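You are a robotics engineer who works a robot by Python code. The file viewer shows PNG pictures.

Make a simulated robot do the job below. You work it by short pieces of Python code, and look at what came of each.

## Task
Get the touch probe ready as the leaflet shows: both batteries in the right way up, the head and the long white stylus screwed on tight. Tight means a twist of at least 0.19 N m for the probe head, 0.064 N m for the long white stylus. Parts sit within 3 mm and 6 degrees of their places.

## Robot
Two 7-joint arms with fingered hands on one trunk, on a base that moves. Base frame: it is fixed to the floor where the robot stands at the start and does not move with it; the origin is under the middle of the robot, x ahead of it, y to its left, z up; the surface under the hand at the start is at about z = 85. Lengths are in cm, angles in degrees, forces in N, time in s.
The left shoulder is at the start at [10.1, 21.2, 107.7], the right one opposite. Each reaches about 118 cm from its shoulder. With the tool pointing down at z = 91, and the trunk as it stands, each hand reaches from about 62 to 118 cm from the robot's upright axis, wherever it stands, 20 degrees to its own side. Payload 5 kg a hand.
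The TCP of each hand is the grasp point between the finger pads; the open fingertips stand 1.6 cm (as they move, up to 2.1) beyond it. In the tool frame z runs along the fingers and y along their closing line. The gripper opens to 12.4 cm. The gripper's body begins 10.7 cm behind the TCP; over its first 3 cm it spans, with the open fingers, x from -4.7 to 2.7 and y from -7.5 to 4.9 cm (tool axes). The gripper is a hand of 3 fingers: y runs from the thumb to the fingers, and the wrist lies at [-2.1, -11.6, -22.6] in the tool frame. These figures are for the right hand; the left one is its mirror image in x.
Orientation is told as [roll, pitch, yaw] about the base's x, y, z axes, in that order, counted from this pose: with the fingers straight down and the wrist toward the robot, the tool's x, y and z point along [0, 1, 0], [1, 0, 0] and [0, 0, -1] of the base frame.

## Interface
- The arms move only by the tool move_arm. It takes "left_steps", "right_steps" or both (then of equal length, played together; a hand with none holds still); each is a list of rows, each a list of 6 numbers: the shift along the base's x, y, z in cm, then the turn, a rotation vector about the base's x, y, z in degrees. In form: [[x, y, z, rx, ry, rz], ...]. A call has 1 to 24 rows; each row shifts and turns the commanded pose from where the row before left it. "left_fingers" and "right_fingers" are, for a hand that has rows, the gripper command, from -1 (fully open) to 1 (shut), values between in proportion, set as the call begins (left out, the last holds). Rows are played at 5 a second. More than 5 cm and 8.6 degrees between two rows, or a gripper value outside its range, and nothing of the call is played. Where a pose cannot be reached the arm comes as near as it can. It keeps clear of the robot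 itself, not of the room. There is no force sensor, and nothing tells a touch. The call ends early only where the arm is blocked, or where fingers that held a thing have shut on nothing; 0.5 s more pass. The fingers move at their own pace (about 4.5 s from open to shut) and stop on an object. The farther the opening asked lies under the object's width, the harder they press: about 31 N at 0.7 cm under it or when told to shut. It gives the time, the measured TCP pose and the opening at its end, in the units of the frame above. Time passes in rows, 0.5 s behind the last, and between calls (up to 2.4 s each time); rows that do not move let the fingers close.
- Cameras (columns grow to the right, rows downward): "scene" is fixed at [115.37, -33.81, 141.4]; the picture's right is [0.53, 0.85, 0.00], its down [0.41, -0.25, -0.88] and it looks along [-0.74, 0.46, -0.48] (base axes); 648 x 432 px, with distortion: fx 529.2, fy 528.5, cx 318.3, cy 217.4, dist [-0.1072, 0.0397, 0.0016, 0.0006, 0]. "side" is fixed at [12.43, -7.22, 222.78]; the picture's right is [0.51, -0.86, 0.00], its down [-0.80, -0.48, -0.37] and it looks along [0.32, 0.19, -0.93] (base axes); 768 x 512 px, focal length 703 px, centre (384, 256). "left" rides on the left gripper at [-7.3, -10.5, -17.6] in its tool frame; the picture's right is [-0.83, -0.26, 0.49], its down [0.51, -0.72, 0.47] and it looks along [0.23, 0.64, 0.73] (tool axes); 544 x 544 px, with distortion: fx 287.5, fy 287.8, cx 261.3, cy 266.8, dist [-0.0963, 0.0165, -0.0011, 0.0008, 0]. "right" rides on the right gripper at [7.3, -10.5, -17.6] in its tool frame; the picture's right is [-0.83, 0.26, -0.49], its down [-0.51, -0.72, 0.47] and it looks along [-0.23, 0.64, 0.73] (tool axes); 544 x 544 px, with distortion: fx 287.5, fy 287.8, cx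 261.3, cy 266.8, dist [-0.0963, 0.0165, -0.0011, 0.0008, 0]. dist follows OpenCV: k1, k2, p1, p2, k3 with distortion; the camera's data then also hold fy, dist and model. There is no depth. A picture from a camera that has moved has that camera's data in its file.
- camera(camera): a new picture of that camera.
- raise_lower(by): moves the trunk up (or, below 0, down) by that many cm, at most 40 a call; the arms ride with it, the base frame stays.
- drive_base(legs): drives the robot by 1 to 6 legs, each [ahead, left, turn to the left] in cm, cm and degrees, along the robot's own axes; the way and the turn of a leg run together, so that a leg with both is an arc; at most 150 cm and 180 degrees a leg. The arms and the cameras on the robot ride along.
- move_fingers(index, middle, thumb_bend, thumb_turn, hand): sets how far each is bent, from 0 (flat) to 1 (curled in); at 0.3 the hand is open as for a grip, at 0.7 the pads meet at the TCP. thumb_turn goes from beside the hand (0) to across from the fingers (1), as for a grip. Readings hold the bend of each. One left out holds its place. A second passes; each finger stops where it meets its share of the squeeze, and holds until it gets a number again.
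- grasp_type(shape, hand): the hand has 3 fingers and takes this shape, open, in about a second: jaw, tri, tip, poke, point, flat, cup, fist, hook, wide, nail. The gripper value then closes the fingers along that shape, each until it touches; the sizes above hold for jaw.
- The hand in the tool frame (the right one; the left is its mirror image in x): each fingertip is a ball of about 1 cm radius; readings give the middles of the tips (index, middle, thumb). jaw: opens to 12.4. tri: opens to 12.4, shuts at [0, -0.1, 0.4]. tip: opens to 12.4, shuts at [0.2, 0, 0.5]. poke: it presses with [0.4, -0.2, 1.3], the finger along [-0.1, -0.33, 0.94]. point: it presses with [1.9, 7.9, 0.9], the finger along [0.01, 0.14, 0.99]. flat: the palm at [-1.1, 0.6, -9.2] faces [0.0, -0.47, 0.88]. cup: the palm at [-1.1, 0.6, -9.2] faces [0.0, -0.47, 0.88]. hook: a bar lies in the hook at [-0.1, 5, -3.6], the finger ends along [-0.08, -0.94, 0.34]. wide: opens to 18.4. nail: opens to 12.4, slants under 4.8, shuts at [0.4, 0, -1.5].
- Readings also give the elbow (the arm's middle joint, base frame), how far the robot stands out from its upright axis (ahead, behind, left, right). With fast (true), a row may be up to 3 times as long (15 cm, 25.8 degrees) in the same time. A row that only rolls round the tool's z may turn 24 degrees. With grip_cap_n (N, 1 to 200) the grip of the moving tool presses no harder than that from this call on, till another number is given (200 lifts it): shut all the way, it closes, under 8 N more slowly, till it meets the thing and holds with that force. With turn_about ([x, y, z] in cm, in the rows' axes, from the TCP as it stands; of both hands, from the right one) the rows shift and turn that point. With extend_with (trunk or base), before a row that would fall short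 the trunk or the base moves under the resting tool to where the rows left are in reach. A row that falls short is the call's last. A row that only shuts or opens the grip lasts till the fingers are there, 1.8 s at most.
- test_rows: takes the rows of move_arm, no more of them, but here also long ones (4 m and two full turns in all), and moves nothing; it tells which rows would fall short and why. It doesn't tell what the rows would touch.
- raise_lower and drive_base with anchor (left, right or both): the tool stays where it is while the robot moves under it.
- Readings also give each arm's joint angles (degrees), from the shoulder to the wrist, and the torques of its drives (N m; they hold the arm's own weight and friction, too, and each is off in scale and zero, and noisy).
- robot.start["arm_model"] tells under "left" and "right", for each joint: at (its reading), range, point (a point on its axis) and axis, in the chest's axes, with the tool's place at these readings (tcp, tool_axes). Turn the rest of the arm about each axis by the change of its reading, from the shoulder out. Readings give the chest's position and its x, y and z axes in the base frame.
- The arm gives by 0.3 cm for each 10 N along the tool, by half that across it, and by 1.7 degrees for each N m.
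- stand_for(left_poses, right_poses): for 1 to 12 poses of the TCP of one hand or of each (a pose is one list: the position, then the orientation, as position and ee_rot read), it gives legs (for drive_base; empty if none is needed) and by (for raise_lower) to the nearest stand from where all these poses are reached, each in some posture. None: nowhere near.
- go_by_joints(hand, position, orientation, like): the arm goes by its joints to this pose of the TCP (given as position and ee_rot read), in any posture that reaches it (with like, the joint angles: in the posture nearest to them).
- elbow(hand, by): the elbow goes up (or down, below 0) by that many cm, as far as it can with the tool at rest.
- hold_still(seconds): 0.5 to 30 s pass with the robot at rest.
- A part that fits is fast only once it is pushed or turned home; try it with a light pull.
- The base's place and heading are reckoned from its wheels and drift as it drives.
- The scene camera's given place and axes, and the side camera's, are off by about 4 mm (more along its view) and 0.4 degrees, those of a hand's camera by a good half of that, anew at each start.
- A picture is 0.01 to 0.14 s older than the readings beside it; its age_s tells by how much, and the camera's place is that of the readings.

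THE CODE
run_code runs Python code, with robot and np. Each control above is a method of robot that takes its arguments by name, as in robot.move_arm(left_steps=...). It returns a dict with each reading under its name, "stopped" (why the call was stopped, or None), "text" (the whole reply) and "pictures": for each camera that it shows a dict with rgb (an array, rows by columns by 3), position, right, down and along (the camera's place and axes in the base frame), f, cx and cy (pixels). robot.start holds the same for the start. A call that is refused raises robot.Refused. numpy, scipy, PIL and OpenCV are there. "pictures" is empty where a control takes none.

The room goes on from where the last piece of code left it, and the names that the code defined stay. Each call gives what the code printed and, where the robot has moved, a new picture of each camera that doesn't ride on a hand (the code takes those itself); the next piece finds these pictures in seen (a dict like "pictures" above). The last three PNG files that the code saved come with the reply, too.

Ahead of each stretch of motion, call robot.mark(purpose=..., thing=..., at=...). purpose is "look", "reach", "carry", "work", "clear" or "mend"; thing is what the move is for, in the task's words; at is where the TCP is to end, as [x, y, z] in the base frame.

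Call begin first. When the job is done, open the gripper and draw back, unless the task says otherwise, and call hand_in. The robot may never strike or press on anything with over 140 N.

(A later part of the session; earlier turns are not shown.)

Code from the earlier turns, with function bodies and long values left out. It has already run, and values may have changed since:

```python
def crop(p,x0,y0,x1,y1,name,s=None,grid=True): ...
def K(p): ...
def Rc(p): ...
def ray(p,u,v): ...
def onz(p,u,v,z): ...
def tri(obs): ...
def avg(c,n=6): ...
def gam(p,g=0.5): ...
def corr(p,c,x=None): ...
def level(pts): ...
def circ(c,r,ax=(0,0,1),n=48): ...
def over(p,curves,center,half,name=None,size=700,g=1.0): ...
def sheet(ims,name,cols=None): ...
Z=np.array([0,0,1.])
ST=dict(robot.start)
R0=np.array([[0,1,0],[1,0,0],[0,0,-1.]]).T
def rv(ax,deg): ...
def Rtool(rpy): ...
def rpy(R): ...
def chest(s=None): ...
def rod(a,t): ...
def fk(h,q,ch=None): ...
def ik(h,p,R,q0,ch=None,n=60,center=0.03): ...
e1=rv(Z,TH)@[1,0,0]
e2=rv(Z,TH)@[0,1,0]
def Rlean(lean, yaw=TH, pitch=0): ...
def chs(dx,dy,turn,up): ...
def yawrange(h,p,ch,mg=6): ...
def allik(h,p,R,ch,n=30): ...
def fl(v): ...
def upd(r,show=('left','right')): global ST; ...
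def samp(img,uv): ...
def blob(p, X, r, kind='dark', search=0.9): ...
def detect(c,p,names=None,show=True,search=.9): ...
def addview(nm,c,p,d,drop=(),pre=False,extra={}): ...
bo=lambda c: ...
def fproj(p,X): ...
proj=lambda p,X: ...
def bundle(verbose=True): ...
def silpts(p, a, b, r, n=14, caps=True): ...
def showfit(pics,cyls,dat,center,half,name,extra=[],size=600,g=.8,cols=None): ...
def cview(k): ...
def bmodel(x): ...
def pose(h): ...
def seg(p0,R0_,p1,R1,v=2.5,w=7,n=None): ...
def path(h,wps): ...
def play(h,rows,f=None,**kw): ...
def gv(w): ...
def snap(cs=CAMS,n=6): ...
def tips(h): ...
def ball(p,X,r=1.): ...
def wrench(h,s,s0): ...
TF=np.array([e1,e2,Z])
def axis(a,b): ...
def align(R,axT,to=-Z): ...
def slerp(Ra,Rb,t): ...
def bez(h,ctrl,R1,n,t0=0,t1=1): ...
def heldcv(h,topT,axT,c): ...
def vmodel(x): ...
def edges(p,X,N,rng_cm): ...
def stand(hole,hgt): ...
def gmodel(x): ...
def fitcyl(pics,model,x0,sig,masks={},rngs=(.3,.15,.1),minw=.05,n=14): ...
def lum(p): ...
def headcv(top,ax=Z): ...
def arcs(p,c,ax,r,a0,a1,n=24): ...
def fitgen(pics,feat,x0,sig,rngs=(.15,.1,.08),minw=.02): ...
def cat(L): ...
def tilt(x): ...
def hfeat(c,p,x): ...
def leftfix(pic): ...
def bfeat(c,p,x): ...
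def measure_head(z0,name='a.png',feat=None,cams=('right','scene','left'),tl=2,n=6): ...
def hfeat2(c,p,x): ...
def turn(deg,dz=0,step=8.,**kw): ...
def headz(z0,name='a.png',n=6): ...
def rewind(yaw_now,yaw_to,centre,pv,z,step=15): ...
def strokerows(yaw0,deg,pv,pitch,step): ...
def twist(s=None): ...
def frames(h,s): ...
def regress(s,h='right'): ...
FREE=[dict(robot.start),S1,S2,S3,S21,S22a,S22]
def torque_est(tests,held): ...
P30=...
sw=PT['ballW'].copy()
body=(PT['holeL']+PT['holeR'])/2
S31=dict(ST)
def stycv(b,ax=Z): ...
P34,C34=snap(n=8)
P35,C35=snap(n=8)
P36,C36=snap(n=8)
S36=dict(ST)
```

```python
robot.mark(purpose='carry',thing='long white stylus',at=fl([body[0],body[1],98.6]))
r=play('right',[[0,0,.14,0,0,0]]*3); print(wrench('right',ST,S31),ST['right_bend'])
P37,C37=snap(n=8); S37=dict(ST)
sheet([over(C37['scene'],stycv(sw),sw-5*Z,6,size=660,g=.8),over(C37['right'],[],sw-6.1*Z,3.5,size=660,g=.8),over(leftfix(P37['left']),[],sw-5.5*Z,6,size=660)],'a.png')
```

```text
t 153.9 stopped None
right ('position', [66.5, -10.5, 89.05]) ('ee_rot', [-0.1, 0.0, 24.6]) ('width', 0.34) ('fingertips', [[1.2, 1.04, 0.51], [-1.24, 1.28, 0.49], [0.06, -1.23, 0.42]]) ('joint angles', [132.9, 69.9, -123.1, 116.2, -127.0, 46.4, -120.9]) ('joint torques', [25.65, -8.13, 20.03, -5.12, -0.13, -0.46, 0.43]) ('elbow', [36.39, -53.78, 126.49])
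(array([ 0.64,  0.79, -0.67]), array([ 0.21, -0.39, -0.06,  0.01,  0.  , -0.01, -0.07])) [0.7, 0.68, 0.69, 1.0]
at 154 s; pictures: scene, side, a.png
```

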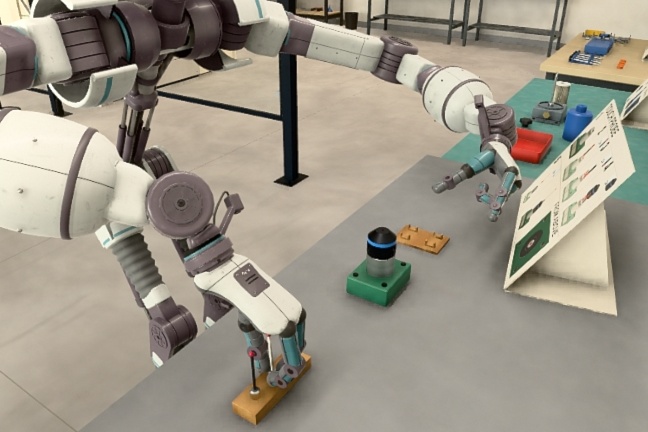

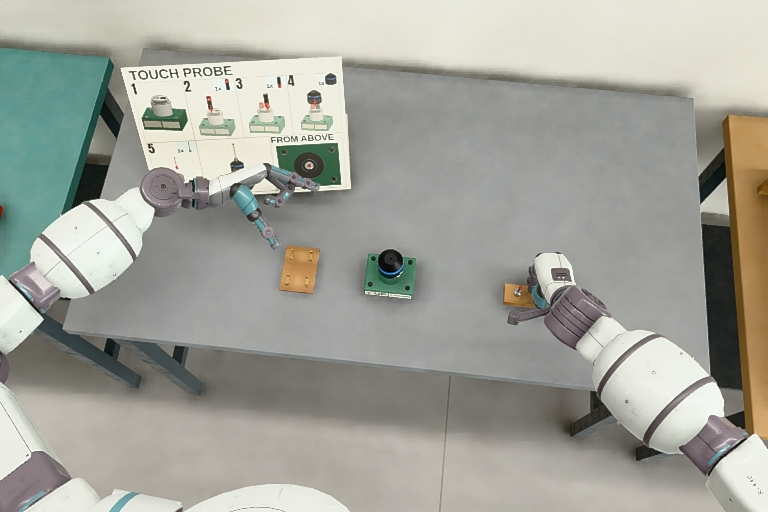

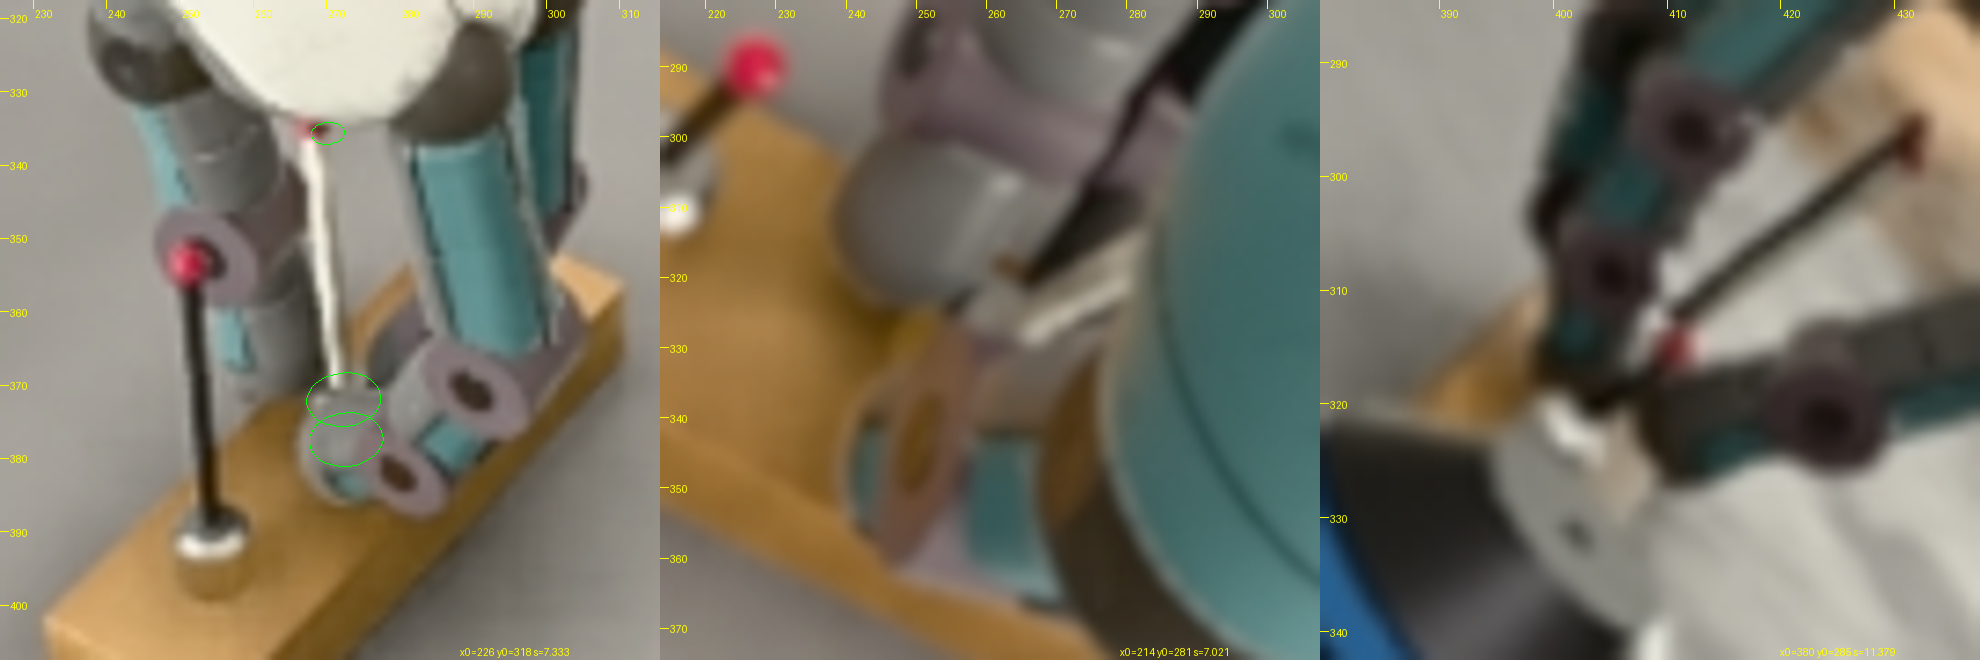

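```python
r=play('right',[[0,0,.3,0,0,0]]*2+[[0,0,.5,0,0,0]]*3); print(wrench('right',ST,S31),ST['right_bend'])
P38,C38=snap(n=8); S38=dict(ST); dz=ST['right_position'][2]-S36['right_position'][2]
sheet([over(C38['scene'],stycv(sw+dz*Z),sw-(5-dz)*Z,6,size=660,g=.8),over(C38['right'],[],sw-(6.5-dz)*Z,3.5,size=660,g=.8),over(leftfix(P38['left']),stycv(sw+dz*Z),sw-(5.5-dz)*Z,6,size=660)],'a.png')
sheet([crop(gam(q['right'],.7),235,300,295,350,'b.png',s=10) for q in(P36,P37,P38)],'b.png')
```

```text
t 155.3 stopped None
right ('position', [66.39, -10.59, 91.09]) ('ee_rot', [-0.1, 0.0, 24.6]) ('width', 0.34) ('fingertips', [[1.2, 1.04, 0.51], [-1.24, 1.28, 0.49], [0.06, -1.23, 0.42]]) ('joint angles', [134.4, 70.6, -122.0, 116.9, -124.5, 48.1, -122.7]) ('joint torques', [25.49, -9.26, 20.47, -5.23, -0.15, -0.49, 0.5]) ('elbow', [35.85, -54.02, 126.67])
(array([ 0.29,  0.34, -0.61]), array([-0.09, -1.3 ,  0.19, -0.08,  0.01,  0.06, -0.02])) [0.7, 0.68, 0.69, 1.0]
at 155 s; pictures: scene, side, a.png, b.png
```

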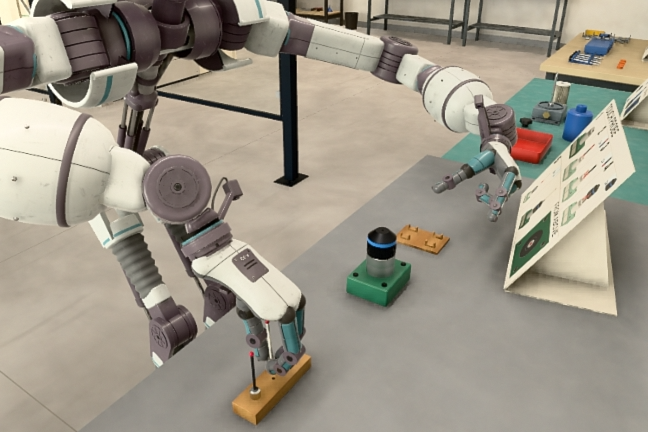

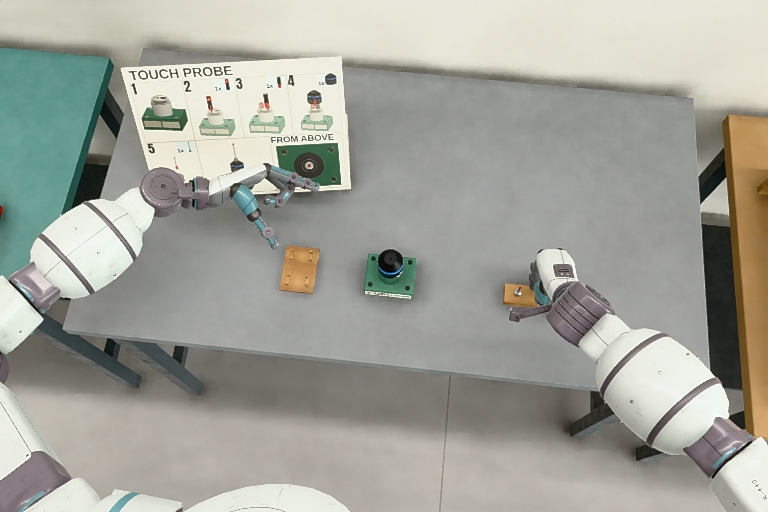

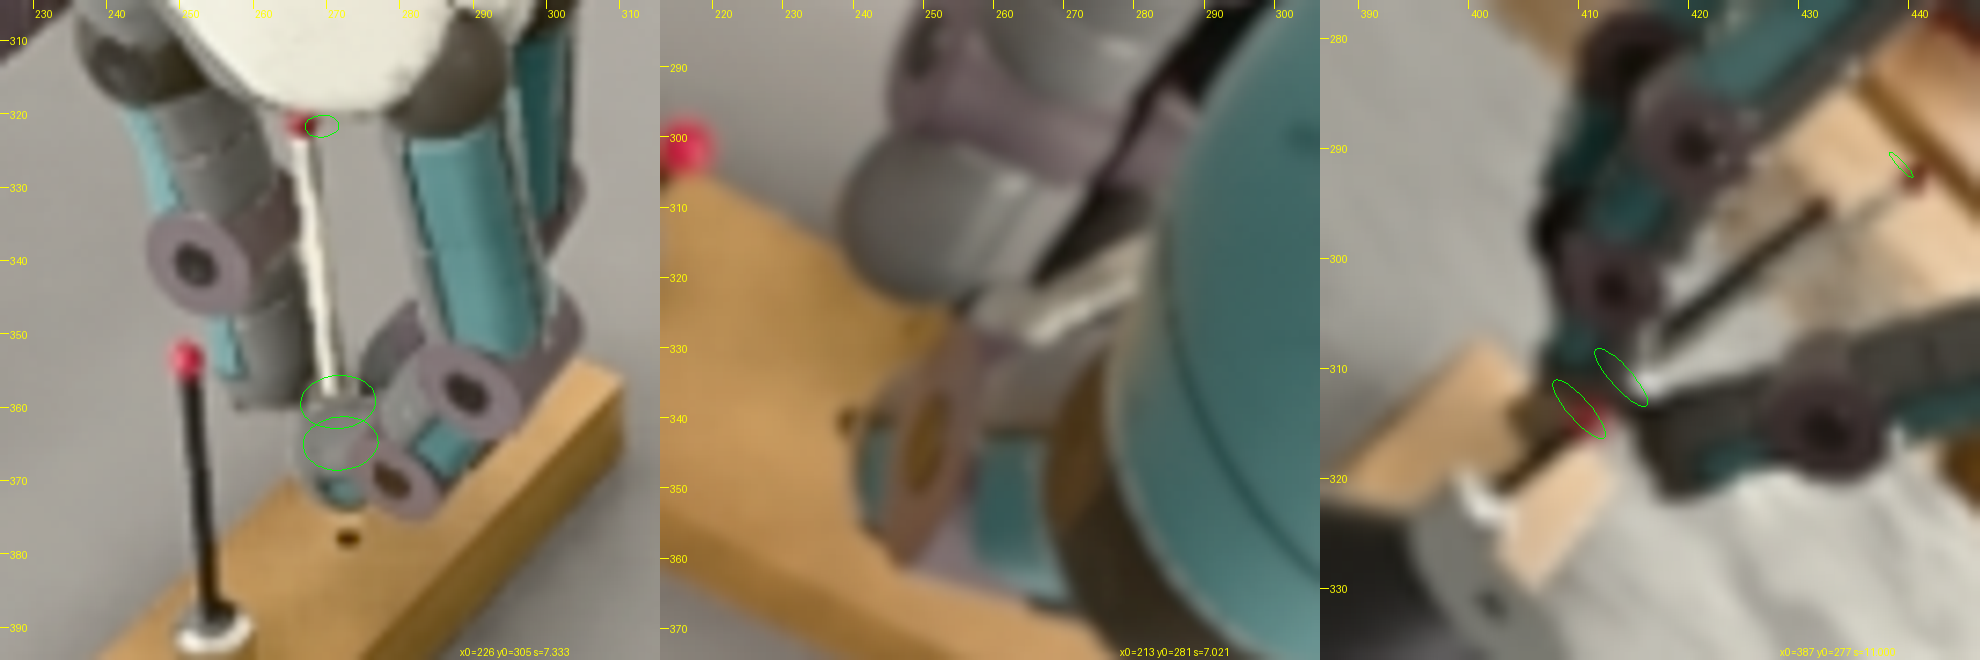

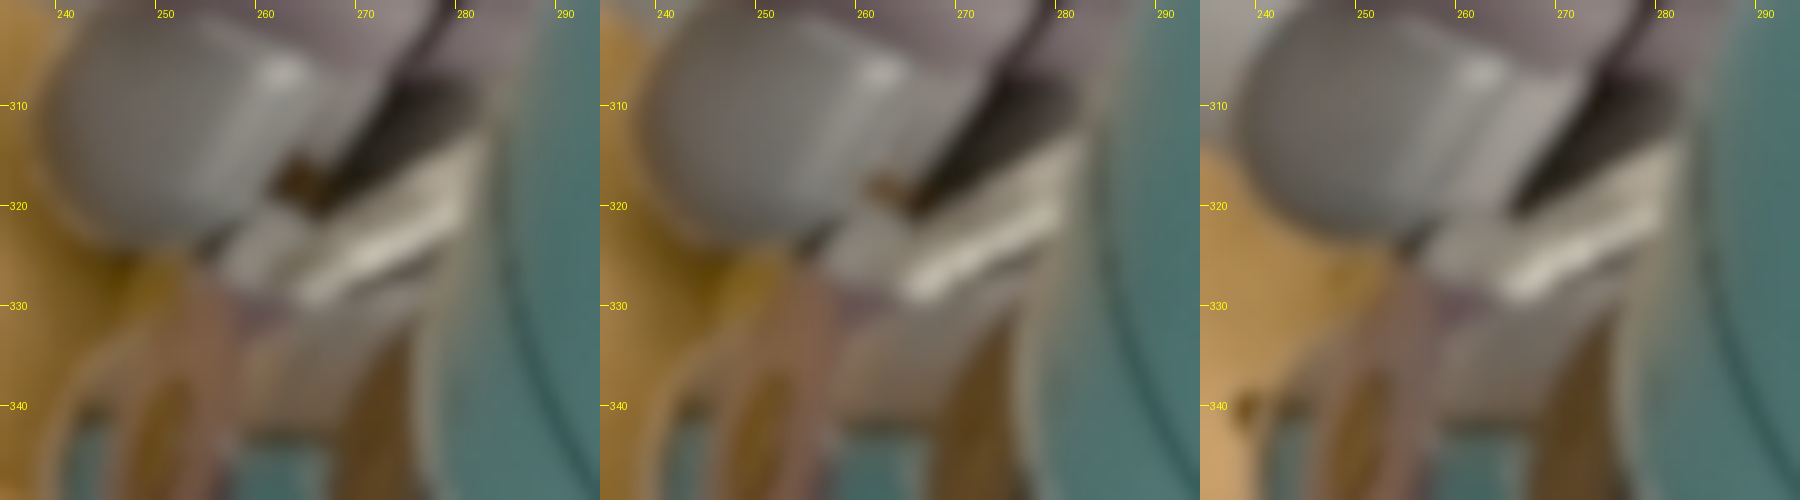

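```python
bl,e=tri([(C38['scene'],266.6,321.3),(leftfix(P38['left']),440.3,292.6)]); p,R=pose('right'); blT=R.T@(bl-p); print(bl,e,blT)
hubT=np.array([-.05,.27,.75]); saxT=(blT-hubT)/np.linalg.norm(blT-hubT); print(saxT)
# hole in the head
cs=corr(P30['scene'],'scene'); cd=corr(P30['side'],'side'); cl=leftfix(P30['left'])
H0=np.array([55.14,17.31,96.52]); o=[]
for c in(cs,cd,cl):
    b=blob(c,H0,.22,search=.35); print(b); o.append((c,*b[0]))
HOLE,e=tri(o); print(HOLE,e)
Rs=align(rv(Z,-146)@R0,saxT,Z); ps=HOLE+(7.65+2.0)*Z-Rs@blT; print(rpy(Rs),ps)
w=[(p+7.5*Z,R,dict(n=5))]
rows1=path('right',w)
sv=dict(ST); ST['right_position']=fl(p+7.5*Z)
rows2=bez('right',[p+14*Z,ps+5*Z,ps],Rs,28); ST.update(sv)
rows=rows1+rows2; print(np.abs(np.array(rows)).max(0),np.sum(rows,0))
t=robot.test_rows(right_steps=[fl(np.sum(rows[i:i+2],0)) for i in range(0,len(rows),2)])['text']; print(t)
```

```text
[ 66.43 -10.75  96.9 ] [array([0.2, 0.2]), array([0.2, 0. ])] [-0.17 -0.02 -5.81]
[-0.02 -0.04 -1.  ]
(array([382.42, 229.9 ]), array([0.02, 0.06]), np.float64(0.20899482889802282), np.float64(0.013785329599821186), np.float64(8.448450473526135))
(array([390.4 , 258.38]), array([ 0.04, -0.06]), np.float64(0.20644519397985234), np.float64(0.01351500817872996), np.float64(18.738836931139925))
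(array([402.38, 331.61]), array([ 0.04, -0.14]), np.float64(0.20409513368838808), np.float64(0.024580352028585658), np.float64(22.226843478634198))
[55.18 17.28 96.55] [array([-0.3,  0. ]), array([-0.1, -0.1]), array([-0.2, -0.2])]
[  -1.05    2.57 -146.02] [ 55.41  17.36 100.4 ]
[0.76 1.94 1.5  0.12 0.14 7.91] [ -10.98   27.95    9.31    2.65    3.11 -170.56]
every row is in reach
right fingertips at the last pose, as now bent (base frame): [[55.3, 15.9, 99.9], [53.7, 17.7, 100.0], [56.6, 18.1, 100.2]]
at 155 s; pictures: scene, side
```

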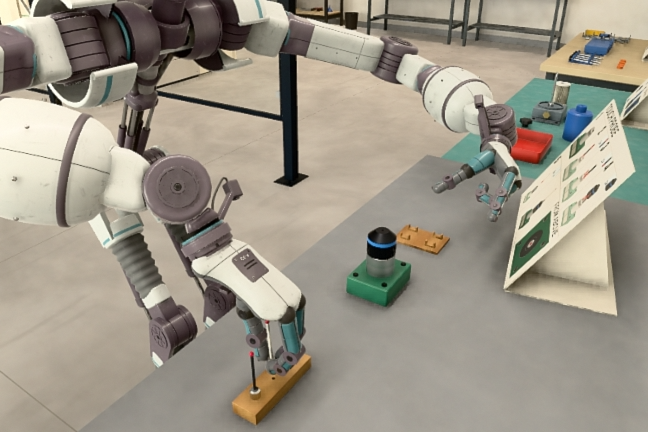

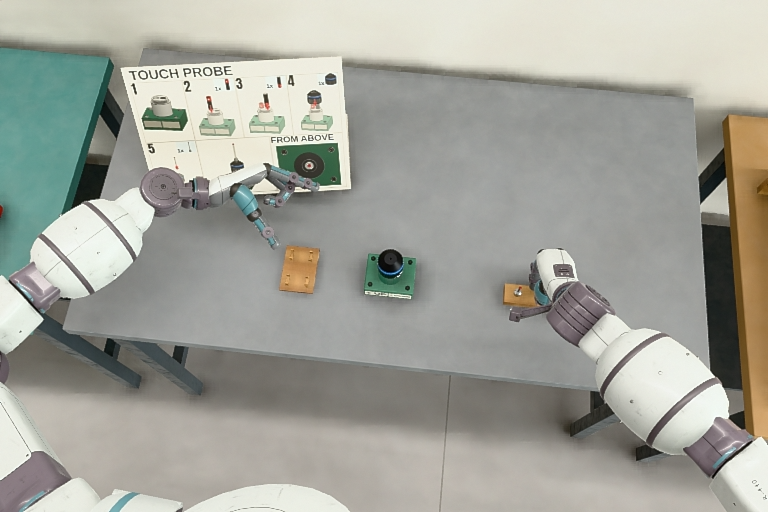

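```python
r=play('right',rows[:9]); r=play('right',rows[9:])
P39,C39=snap(n=12); S39=dict(ST); FREE.append(S39); C39['left']=leftfix(P39['left'])
p,R=pose('right'); b=p+R@blT
sheet([over(C39[c],stycv(b)+[circ(HOLE,.21)],HOLE+4.5*Z,6.5,size=660,g=.8) for c in('scene','left','right')],'a.png')
sheet([over(C39[c],[],HOLE+1.5*Z,2.8,size=660,g=.8) for c in('scene','left','right')],'b.png')
```

```text
t 157.6 stopped None
right ('position', [66.17, -9.91, 100.37]) ('ee_rot', [0.5, 0.3, 9.3]) ('width', 0.55) ('fingertips', [[1.2, 1.04, 0.51], [-1.22, 1.23, 0.45], [-0.02, -1.34, 0.36]]) ('joint angles', [142.5, 68.9, -119.1, 120.1, -120.0, 64.1, -109.4]) ('joint torques', [25.39, -12.99, 20.06, -7.41, -0.37, -0.28, 0.42]) ('elbow', [36.21, -53.38, 130.0])
t 162.9 stopped None
right ('position', [55.41, 17.45, 100.42]) ('ee_rot', [-1.0, 2.4, -146.1]) ('width', 0.29) ('fingertips', [[1.2, 1.04, 0.51], [-1.22, 1.23, 0.45], [0.06, -1.3, 0.41]]) ('joint angles', [135.9, 18.5, -118.3, 81.3, -45.7, 98.0, 38.9]) ('joint torques', [39.1, -0.4, 17.34, -10.35, 0.76, 0.9, 0.44]) ('elbow', [48.88, -15.02, 136.35])
at 163 s; pictures: scene, side, a.png, b.png
```

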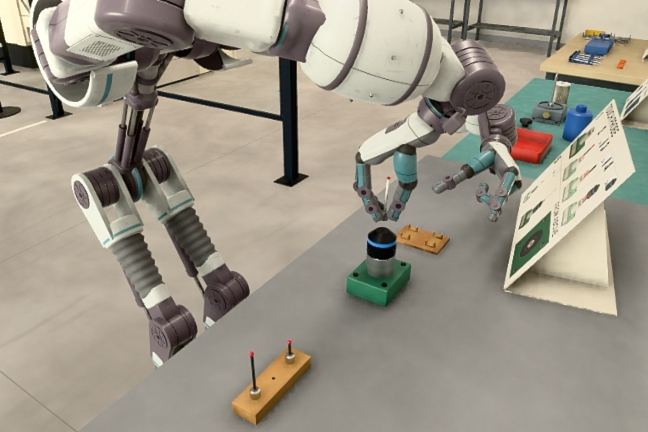

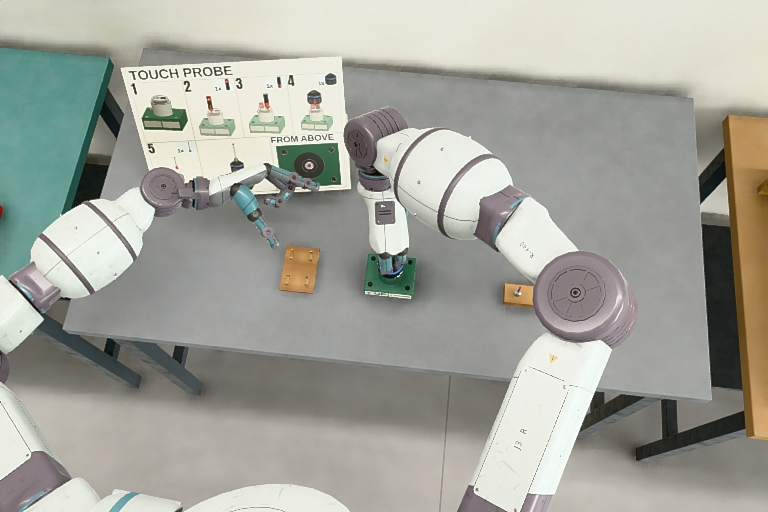

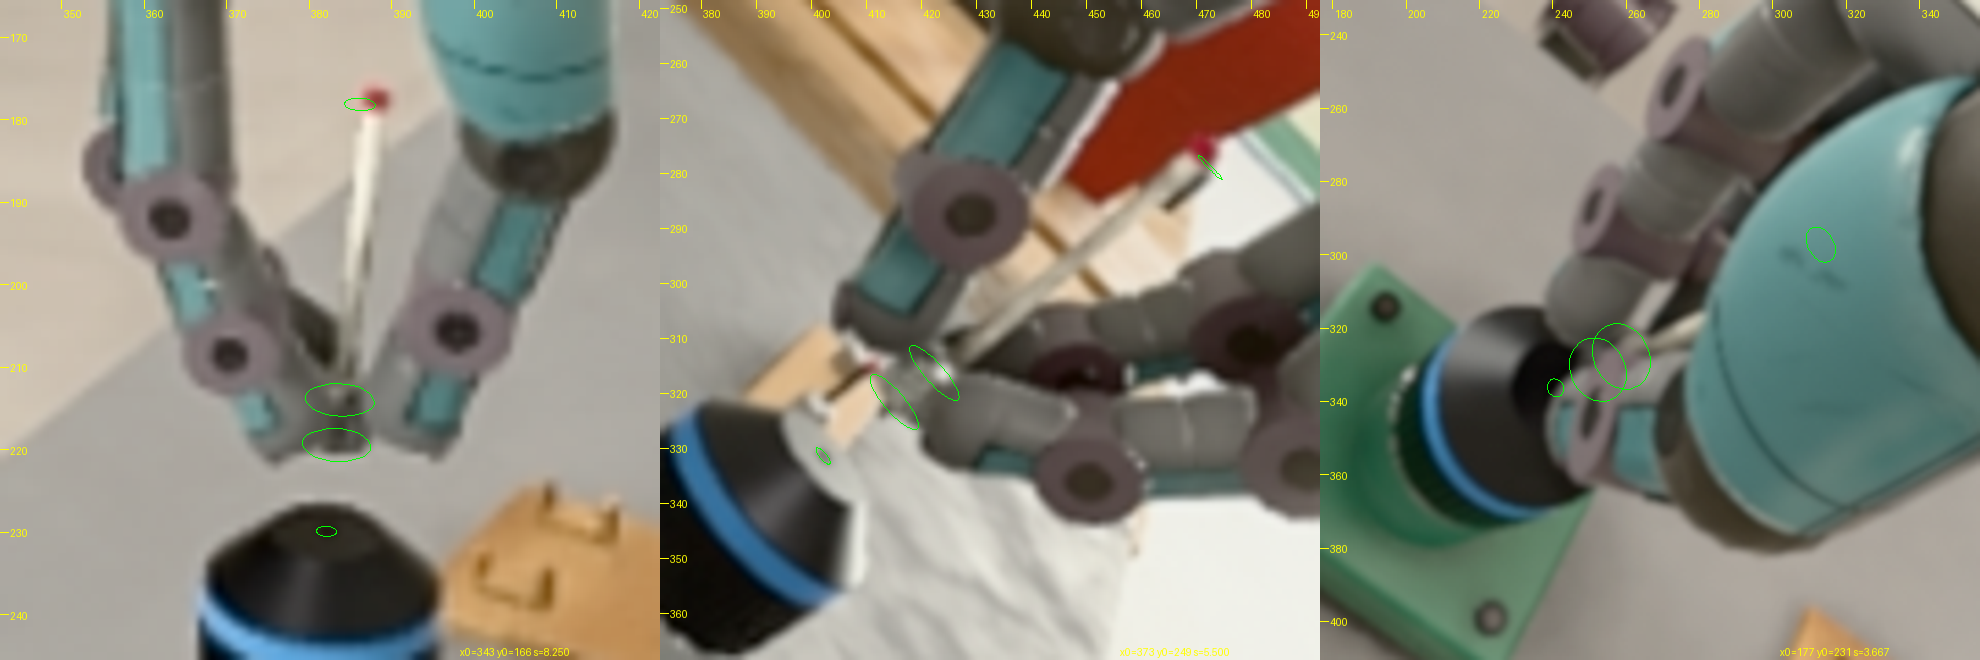

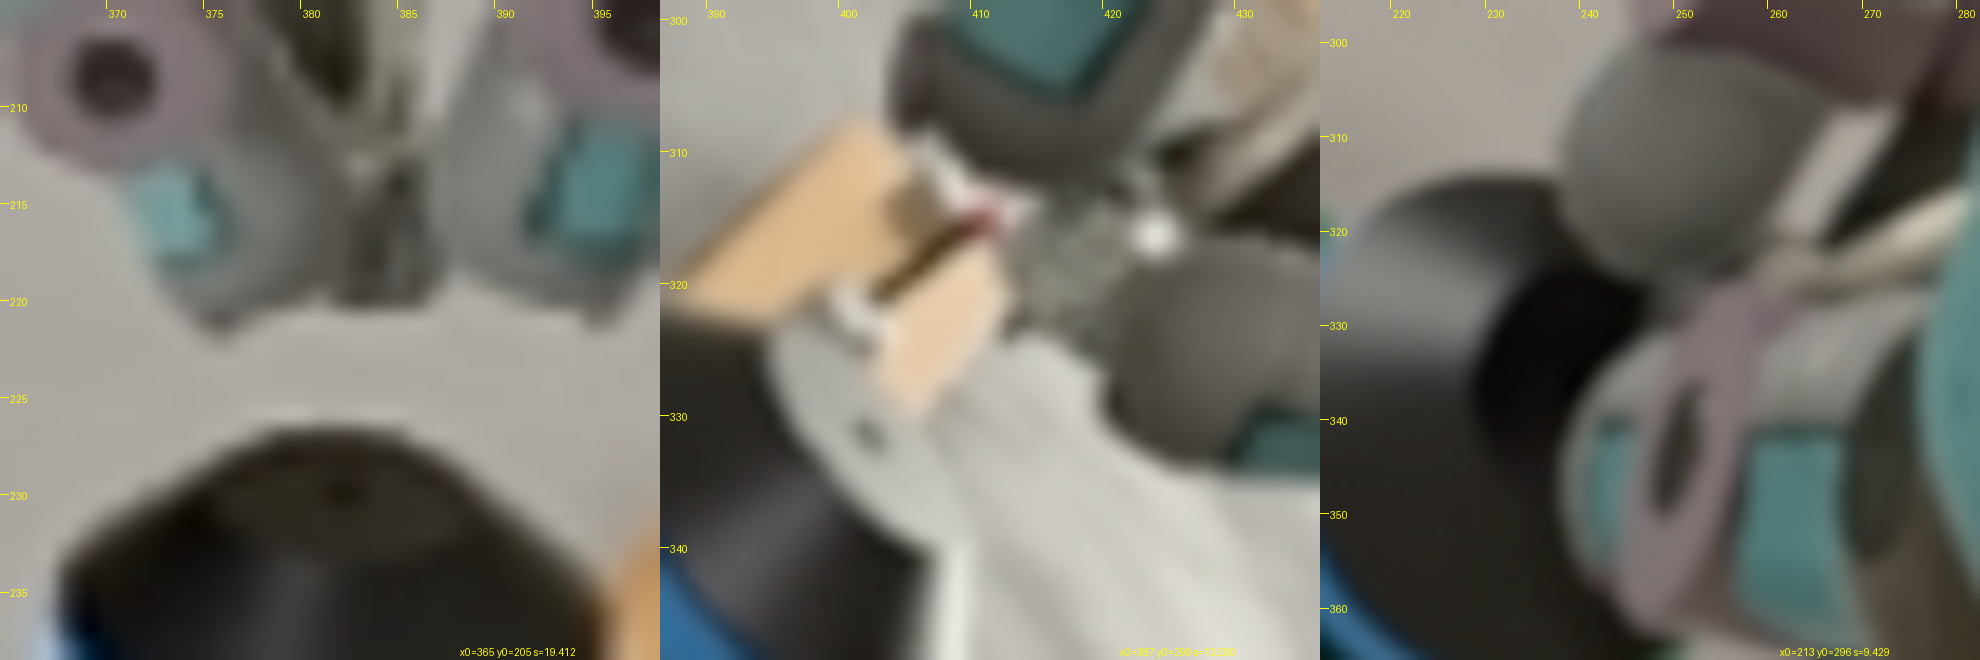

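```python
def ratio(p,bg,c,half=4,gain=5):
    uv=proj(p,c)[0].astype(int); L=lambda q:q['rgb']@[.299,.587,.114]+3
    rr=np.log(L(p)/L(bg)); w=rr[uv[1]-50:uv[1]+50,uv[0]-50:uv[0]+50]; m=np.median(w)
    return {**p,'rgb':np.repeat(np.clip(128+128*gain*(rr-m),0,255)[...,None],3,2)}
BG={'scene':P30['scene'],'left':P30['left']}
sheet([over(ratio(C39[c],BG[c],HOLE,gain=3),[],HOLE+1.5*Z,2.,size=800) for c in('scene','left')],'a.png')
bs=blob(C39['scene'],onz(C39['scene'],388,177.5,106.3),.3,'red',.4); print(bs)
sheet([over(C39['left'],[],b,1.2,size=660),over(C39['scene'],[],b-3.5*Z,4.2,size=660),over(C39['left'],[],b-3.5*Z,4.2,size=660)],'b.png')
sheet([crop(gam(q['right'],.7),245,300,295,345,'c.png',s=14) for q in(P38,P39)],'c.png')
```

```text
(array([387.89, 177.47]), array([0.02, 0.  ]), np.float64(0.2863507043899592), np.float64(0.006497311312133271), np.float64(36.02281999239179))
at 163 s; pictures: a.png, b.png, c.png
```

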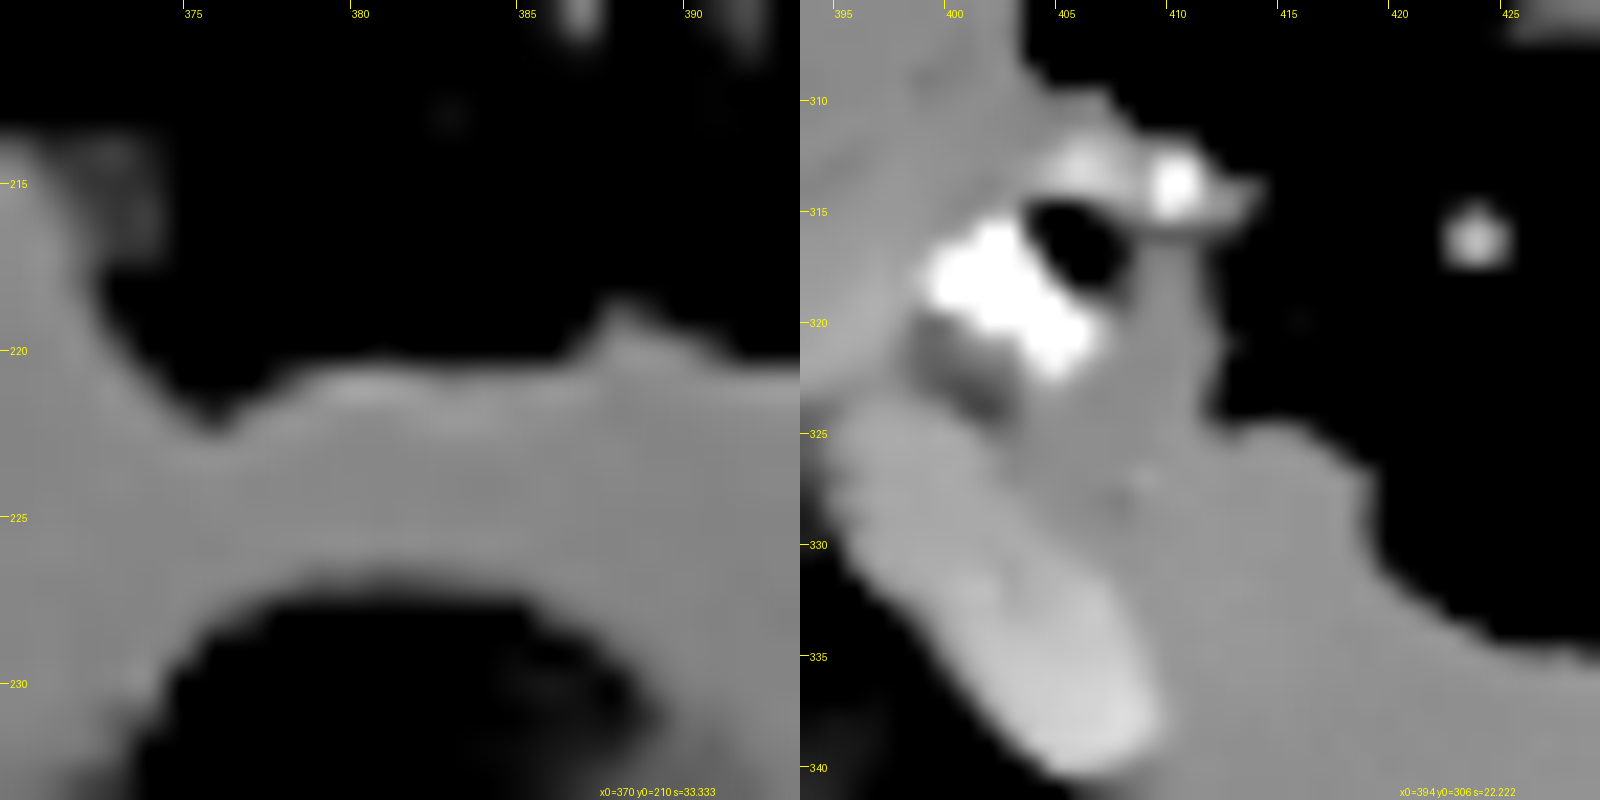

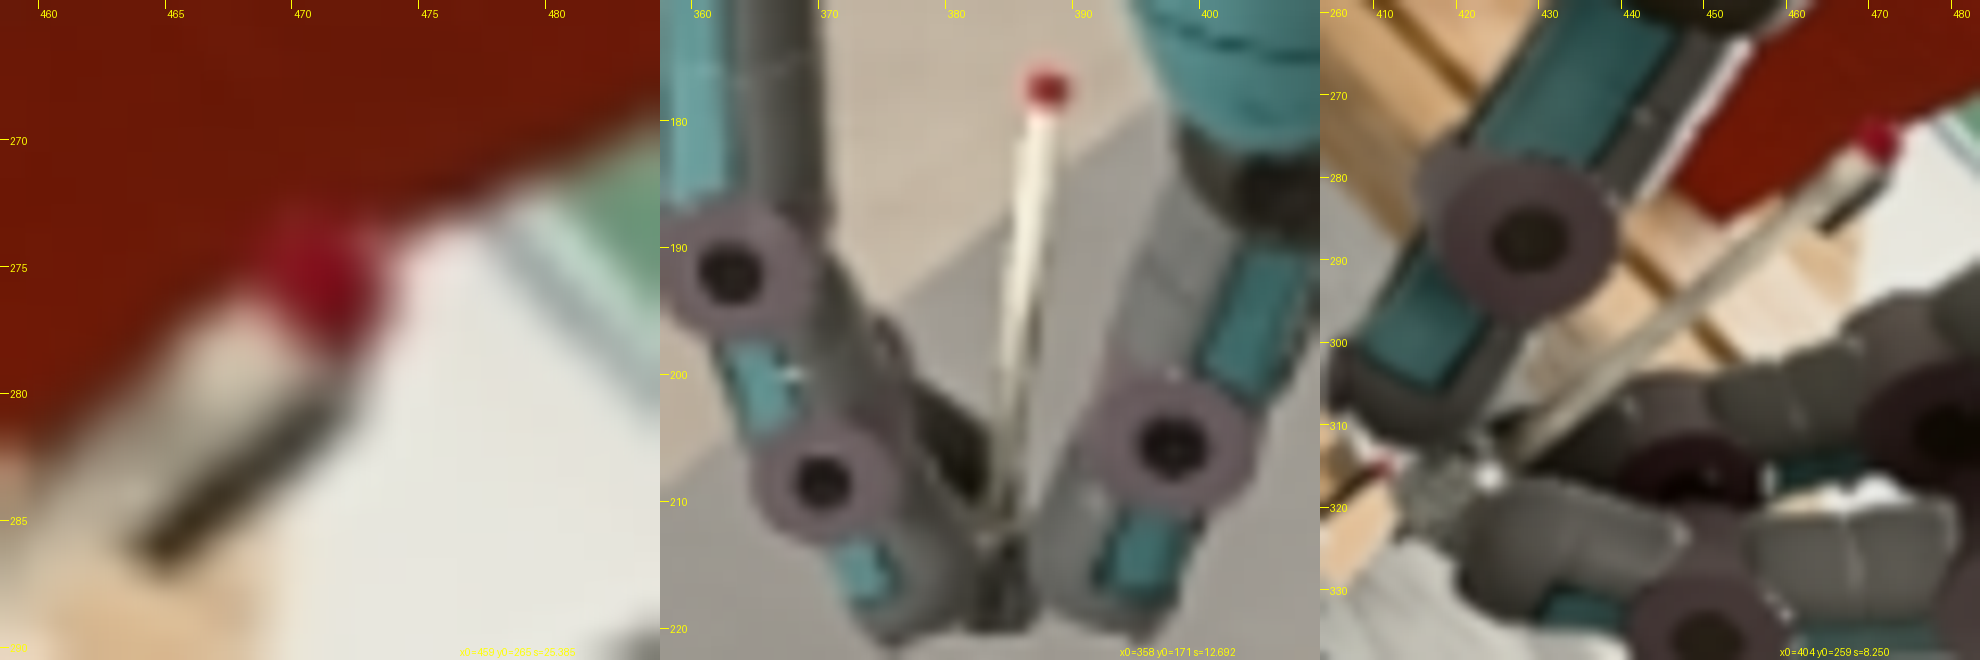

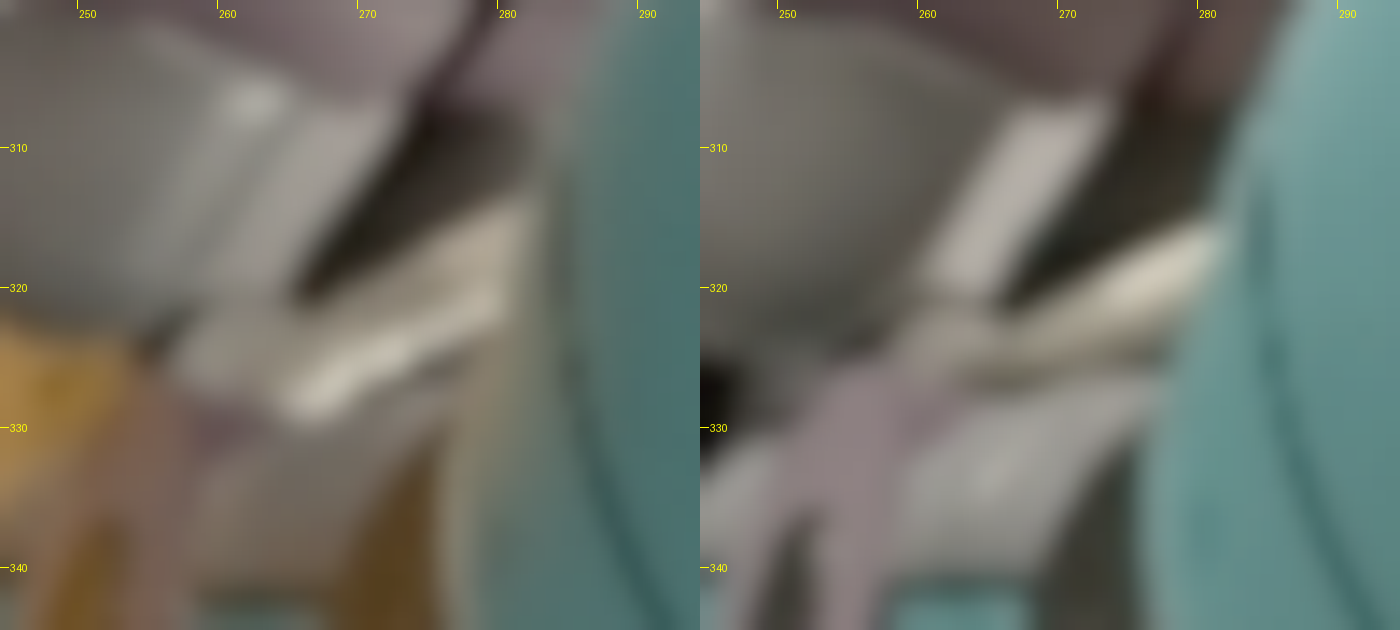

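```python
cs,cl=C39['scene'],C39['left']
# refine the hole from the top disc's outline in each camera
def discfit(c,p,a0,a1):
    x,sd,dat=fitgen({c:p},lambda c,p,x:arcs(p,np.array([x[0],x[1],96.53]),Z,x[2],a0,a1,40),[55.15,17.3,1.18],np.array([.3,.3,.05]),minw=.004); return x,sd
print(discfit('scene',corr(P30['scene'],'scene'),-180,170),discfit('left',leftfix(P30['left']),-95,95))
def sidefit(p):
    def ft(c,p,x):
        X,N,T=silpts(p,np.array([x[0],x[1],92.6]),np.array([x[0],x[1],94.3]),x[2],caps=False); return X,N
    x,sd,_=fitgen({'c':p},ft,[55.16,17.3,2.48],np.array([.2,.2,.1])); v=x[:2]-p['position'][:2]; v/=np.linalg.norm(v); n=np.array([v[1],-v[0]]); return n,n@(x[:2]-[55.16,17.3]),x[2]
for q in(corr(P30['scene'],'scene'),leftfix(P30['left']),corr(P30['side'],'side')): print(sidefit(q))
bl,e=tri([(cs,387.89,177.47),(cl,471.0,275.9)]); print('ball',bl,e)
hb,e=tri([(cs,383.4,218.5),(cl,415.5,321.0)]); print('hub',hb,e,np.linalg.norm(bl-hb))
def stymodel(c,bl,hb,stud=.45):
    ax=(bl-hb)/np.linalg.norm(bl-hb); cv=[ball(c,bl,.3),circ(hb,.7,ax),circ(hb+1.05*ax,.7,ax),circ(hb-stud*ax,.2,ax)]
    for a,b_,r_ in((hb+1.3*ax,bl-.3*ax,.225),(hb,hb+1.05*ax,.7),(hb-stud*ax,hb,.2)):
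        X,_,_=silpts(c,a,b_,r_,n=2,caps=False); cv+=[X[:2],X[2:]]
    return cv
d=detect('right',P39['right'],['sBL','sBR','sFL','sFR'],search=.5)
sheet([over(C39[c],stymodel(C39[c],bl,hb)+[circ(HOLE,.21),circ(HOLE,1.18)],hb+.6*Z,3,size=660,g=.8) for c in('scene','left','right')],'a.png')
```

```text
(array([55.13, 17.34,  1.2 ]), array([0.02, 0.02, 0.01])) (array([55.17, 17.25,  1.17]), array([0.02, 0.02, 0.01]))
(array([0.65, 0.76]), np.float64(0.024483004756224017), np.float64(2.5345858289630065))
(array([-0.95, -0.32]), np.float64(0.006652222419055137), np.float64(2.5309354818603276))
(array([ 0.5 , -0.87]), np.float64(-0.04572705999529596), np.float64(2.421323332094027))
ball [ 55.44  17.57 106.37] [array([0.2, 0.2]), array([0.4, 0. ])]
hub [55.16 17.45 98.69] [array([0.2, 0.1]), array([0.3, 0.1])] 7.677821090542724
right sBL [223.24 399.19] [0.02 0.06] r 0.519 sd 0.014 sc 35
right sBR [163.38 355.76] [0.02 0.02] r 0.462 sd 0.013 sc 59
right sFL [248.58 348.08] [-0.57 -0.48] r 0.352 sd 0.060 sc 1
right sFR [194.42 314.33] [0.03 0.06] r 0.488 sd 0.019 sc 50
at 163 s; pictures: a.png
```

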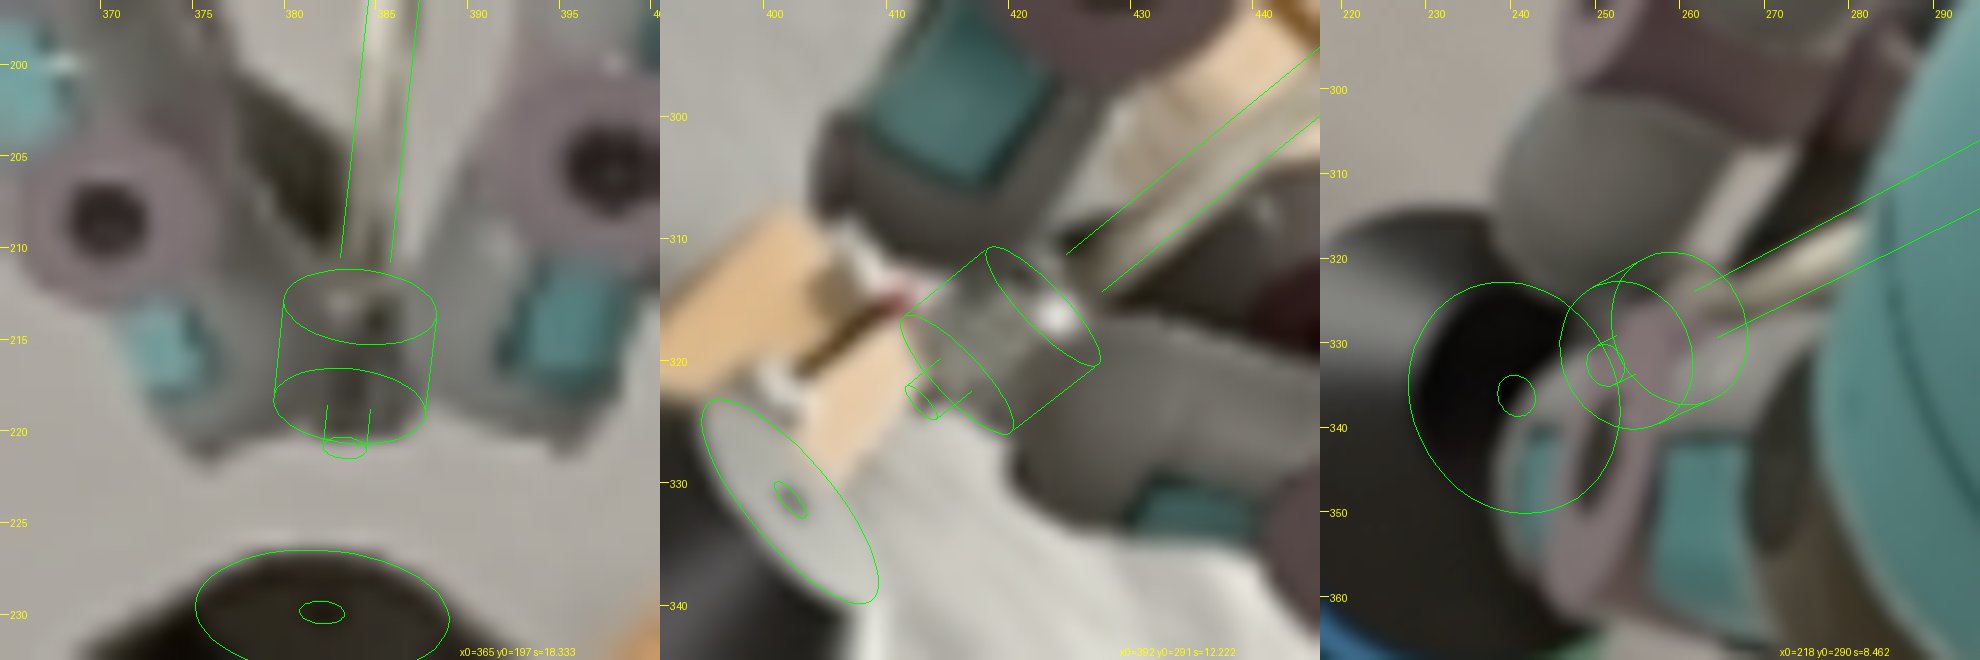

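```python
HOLE=np.array([55.17,17.30,96.54])
p,R=pose('right'); ax=(bl-hb)/np.linalg.norm(bl-hb); hbT=R.T@(hb-p); blT=R.T@(bl-p); saxT=R.T@ax; print(hbT,blT)
R1=align(R,saxT,Z); p1=HOLE+.78*Z-R1@hbT
r=play('right',path('right',[(p1+.35*Z,R1,dict(n=3)),(p1,R1,dict(n=2))]))
def look(n=12):
    PP,CC=snap(['scene','left','right'],n=n); CC['left']=leftfix(PP['left'])
    d=detect('right',PP['right'],['sBL','sBR','sFL','sFR'],show=False,search=.5); g=[b[1] for b in d.values() if b[3]<.03 and b[4]>25]
    if g: CC['right']['position']=CC['right']['position']-np.r_[np.mean(g,0),0]; print('right off',np.mean(g,0),len(g))
    return CC
def showsty(CC,bl,hb,n1='a.png',n2='b.png'):
    sheet([over(CC[c],stymodel(CC[c],bl,hb)+[circ(HOLE,.21),circ(HOLE,1.18)],hb+.6*Z,2.6,size=660,g=.8) for c in('scene','left','right')]+[over(CC[c],[],hb+.6*Z,2.6,size=660,g=.8) for c in('scene','left','right')],n1,3)
    if n2: sheet([over(CC[c],stymodel(CC[c],bl,hb),bl-.8*Z,2,size=660,g=.8) for c in('scene','left')],n2)
C40=look(); S40=dict(ST); p,R=pose('right'); print(p+R@hbT-HOLE,p+R@blT-HOLE)
showsty(C40,HOLE+(.78+7.67)*Z,HOLE+.78*Z)
```

```text
[-0.11  0.28  1.72] [-0.18 -0.34 -5.94]
t 164.2 stopped None
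right ('position', [55.48, 17.19, 99.19]) ('ee_rot', [-0.4, 4.6, -146.0]) ('width', 0.3) ('fingertips', [[1.2, 1.04, 0.51], [-1.22, 1.23, 0.45], [-0.01, -1.35, 0.44]]) ('joint angles', [135.8, 19.2, -118.6, 83.5, -47.7, 95.1, 39.8]) ('joint torques', [38.62, -0.56, 17.28, -10.71, 0.71, 0.82, 0.41]) ('elbow', [49.33, -15.99, 135.9])
right off [-0.02  0.03] 3
[ 0.13 -0.09  0.92] [ 0.12 -0.07  8.59]
at 164 s; pictures: scene, side, a.png, b.png
```

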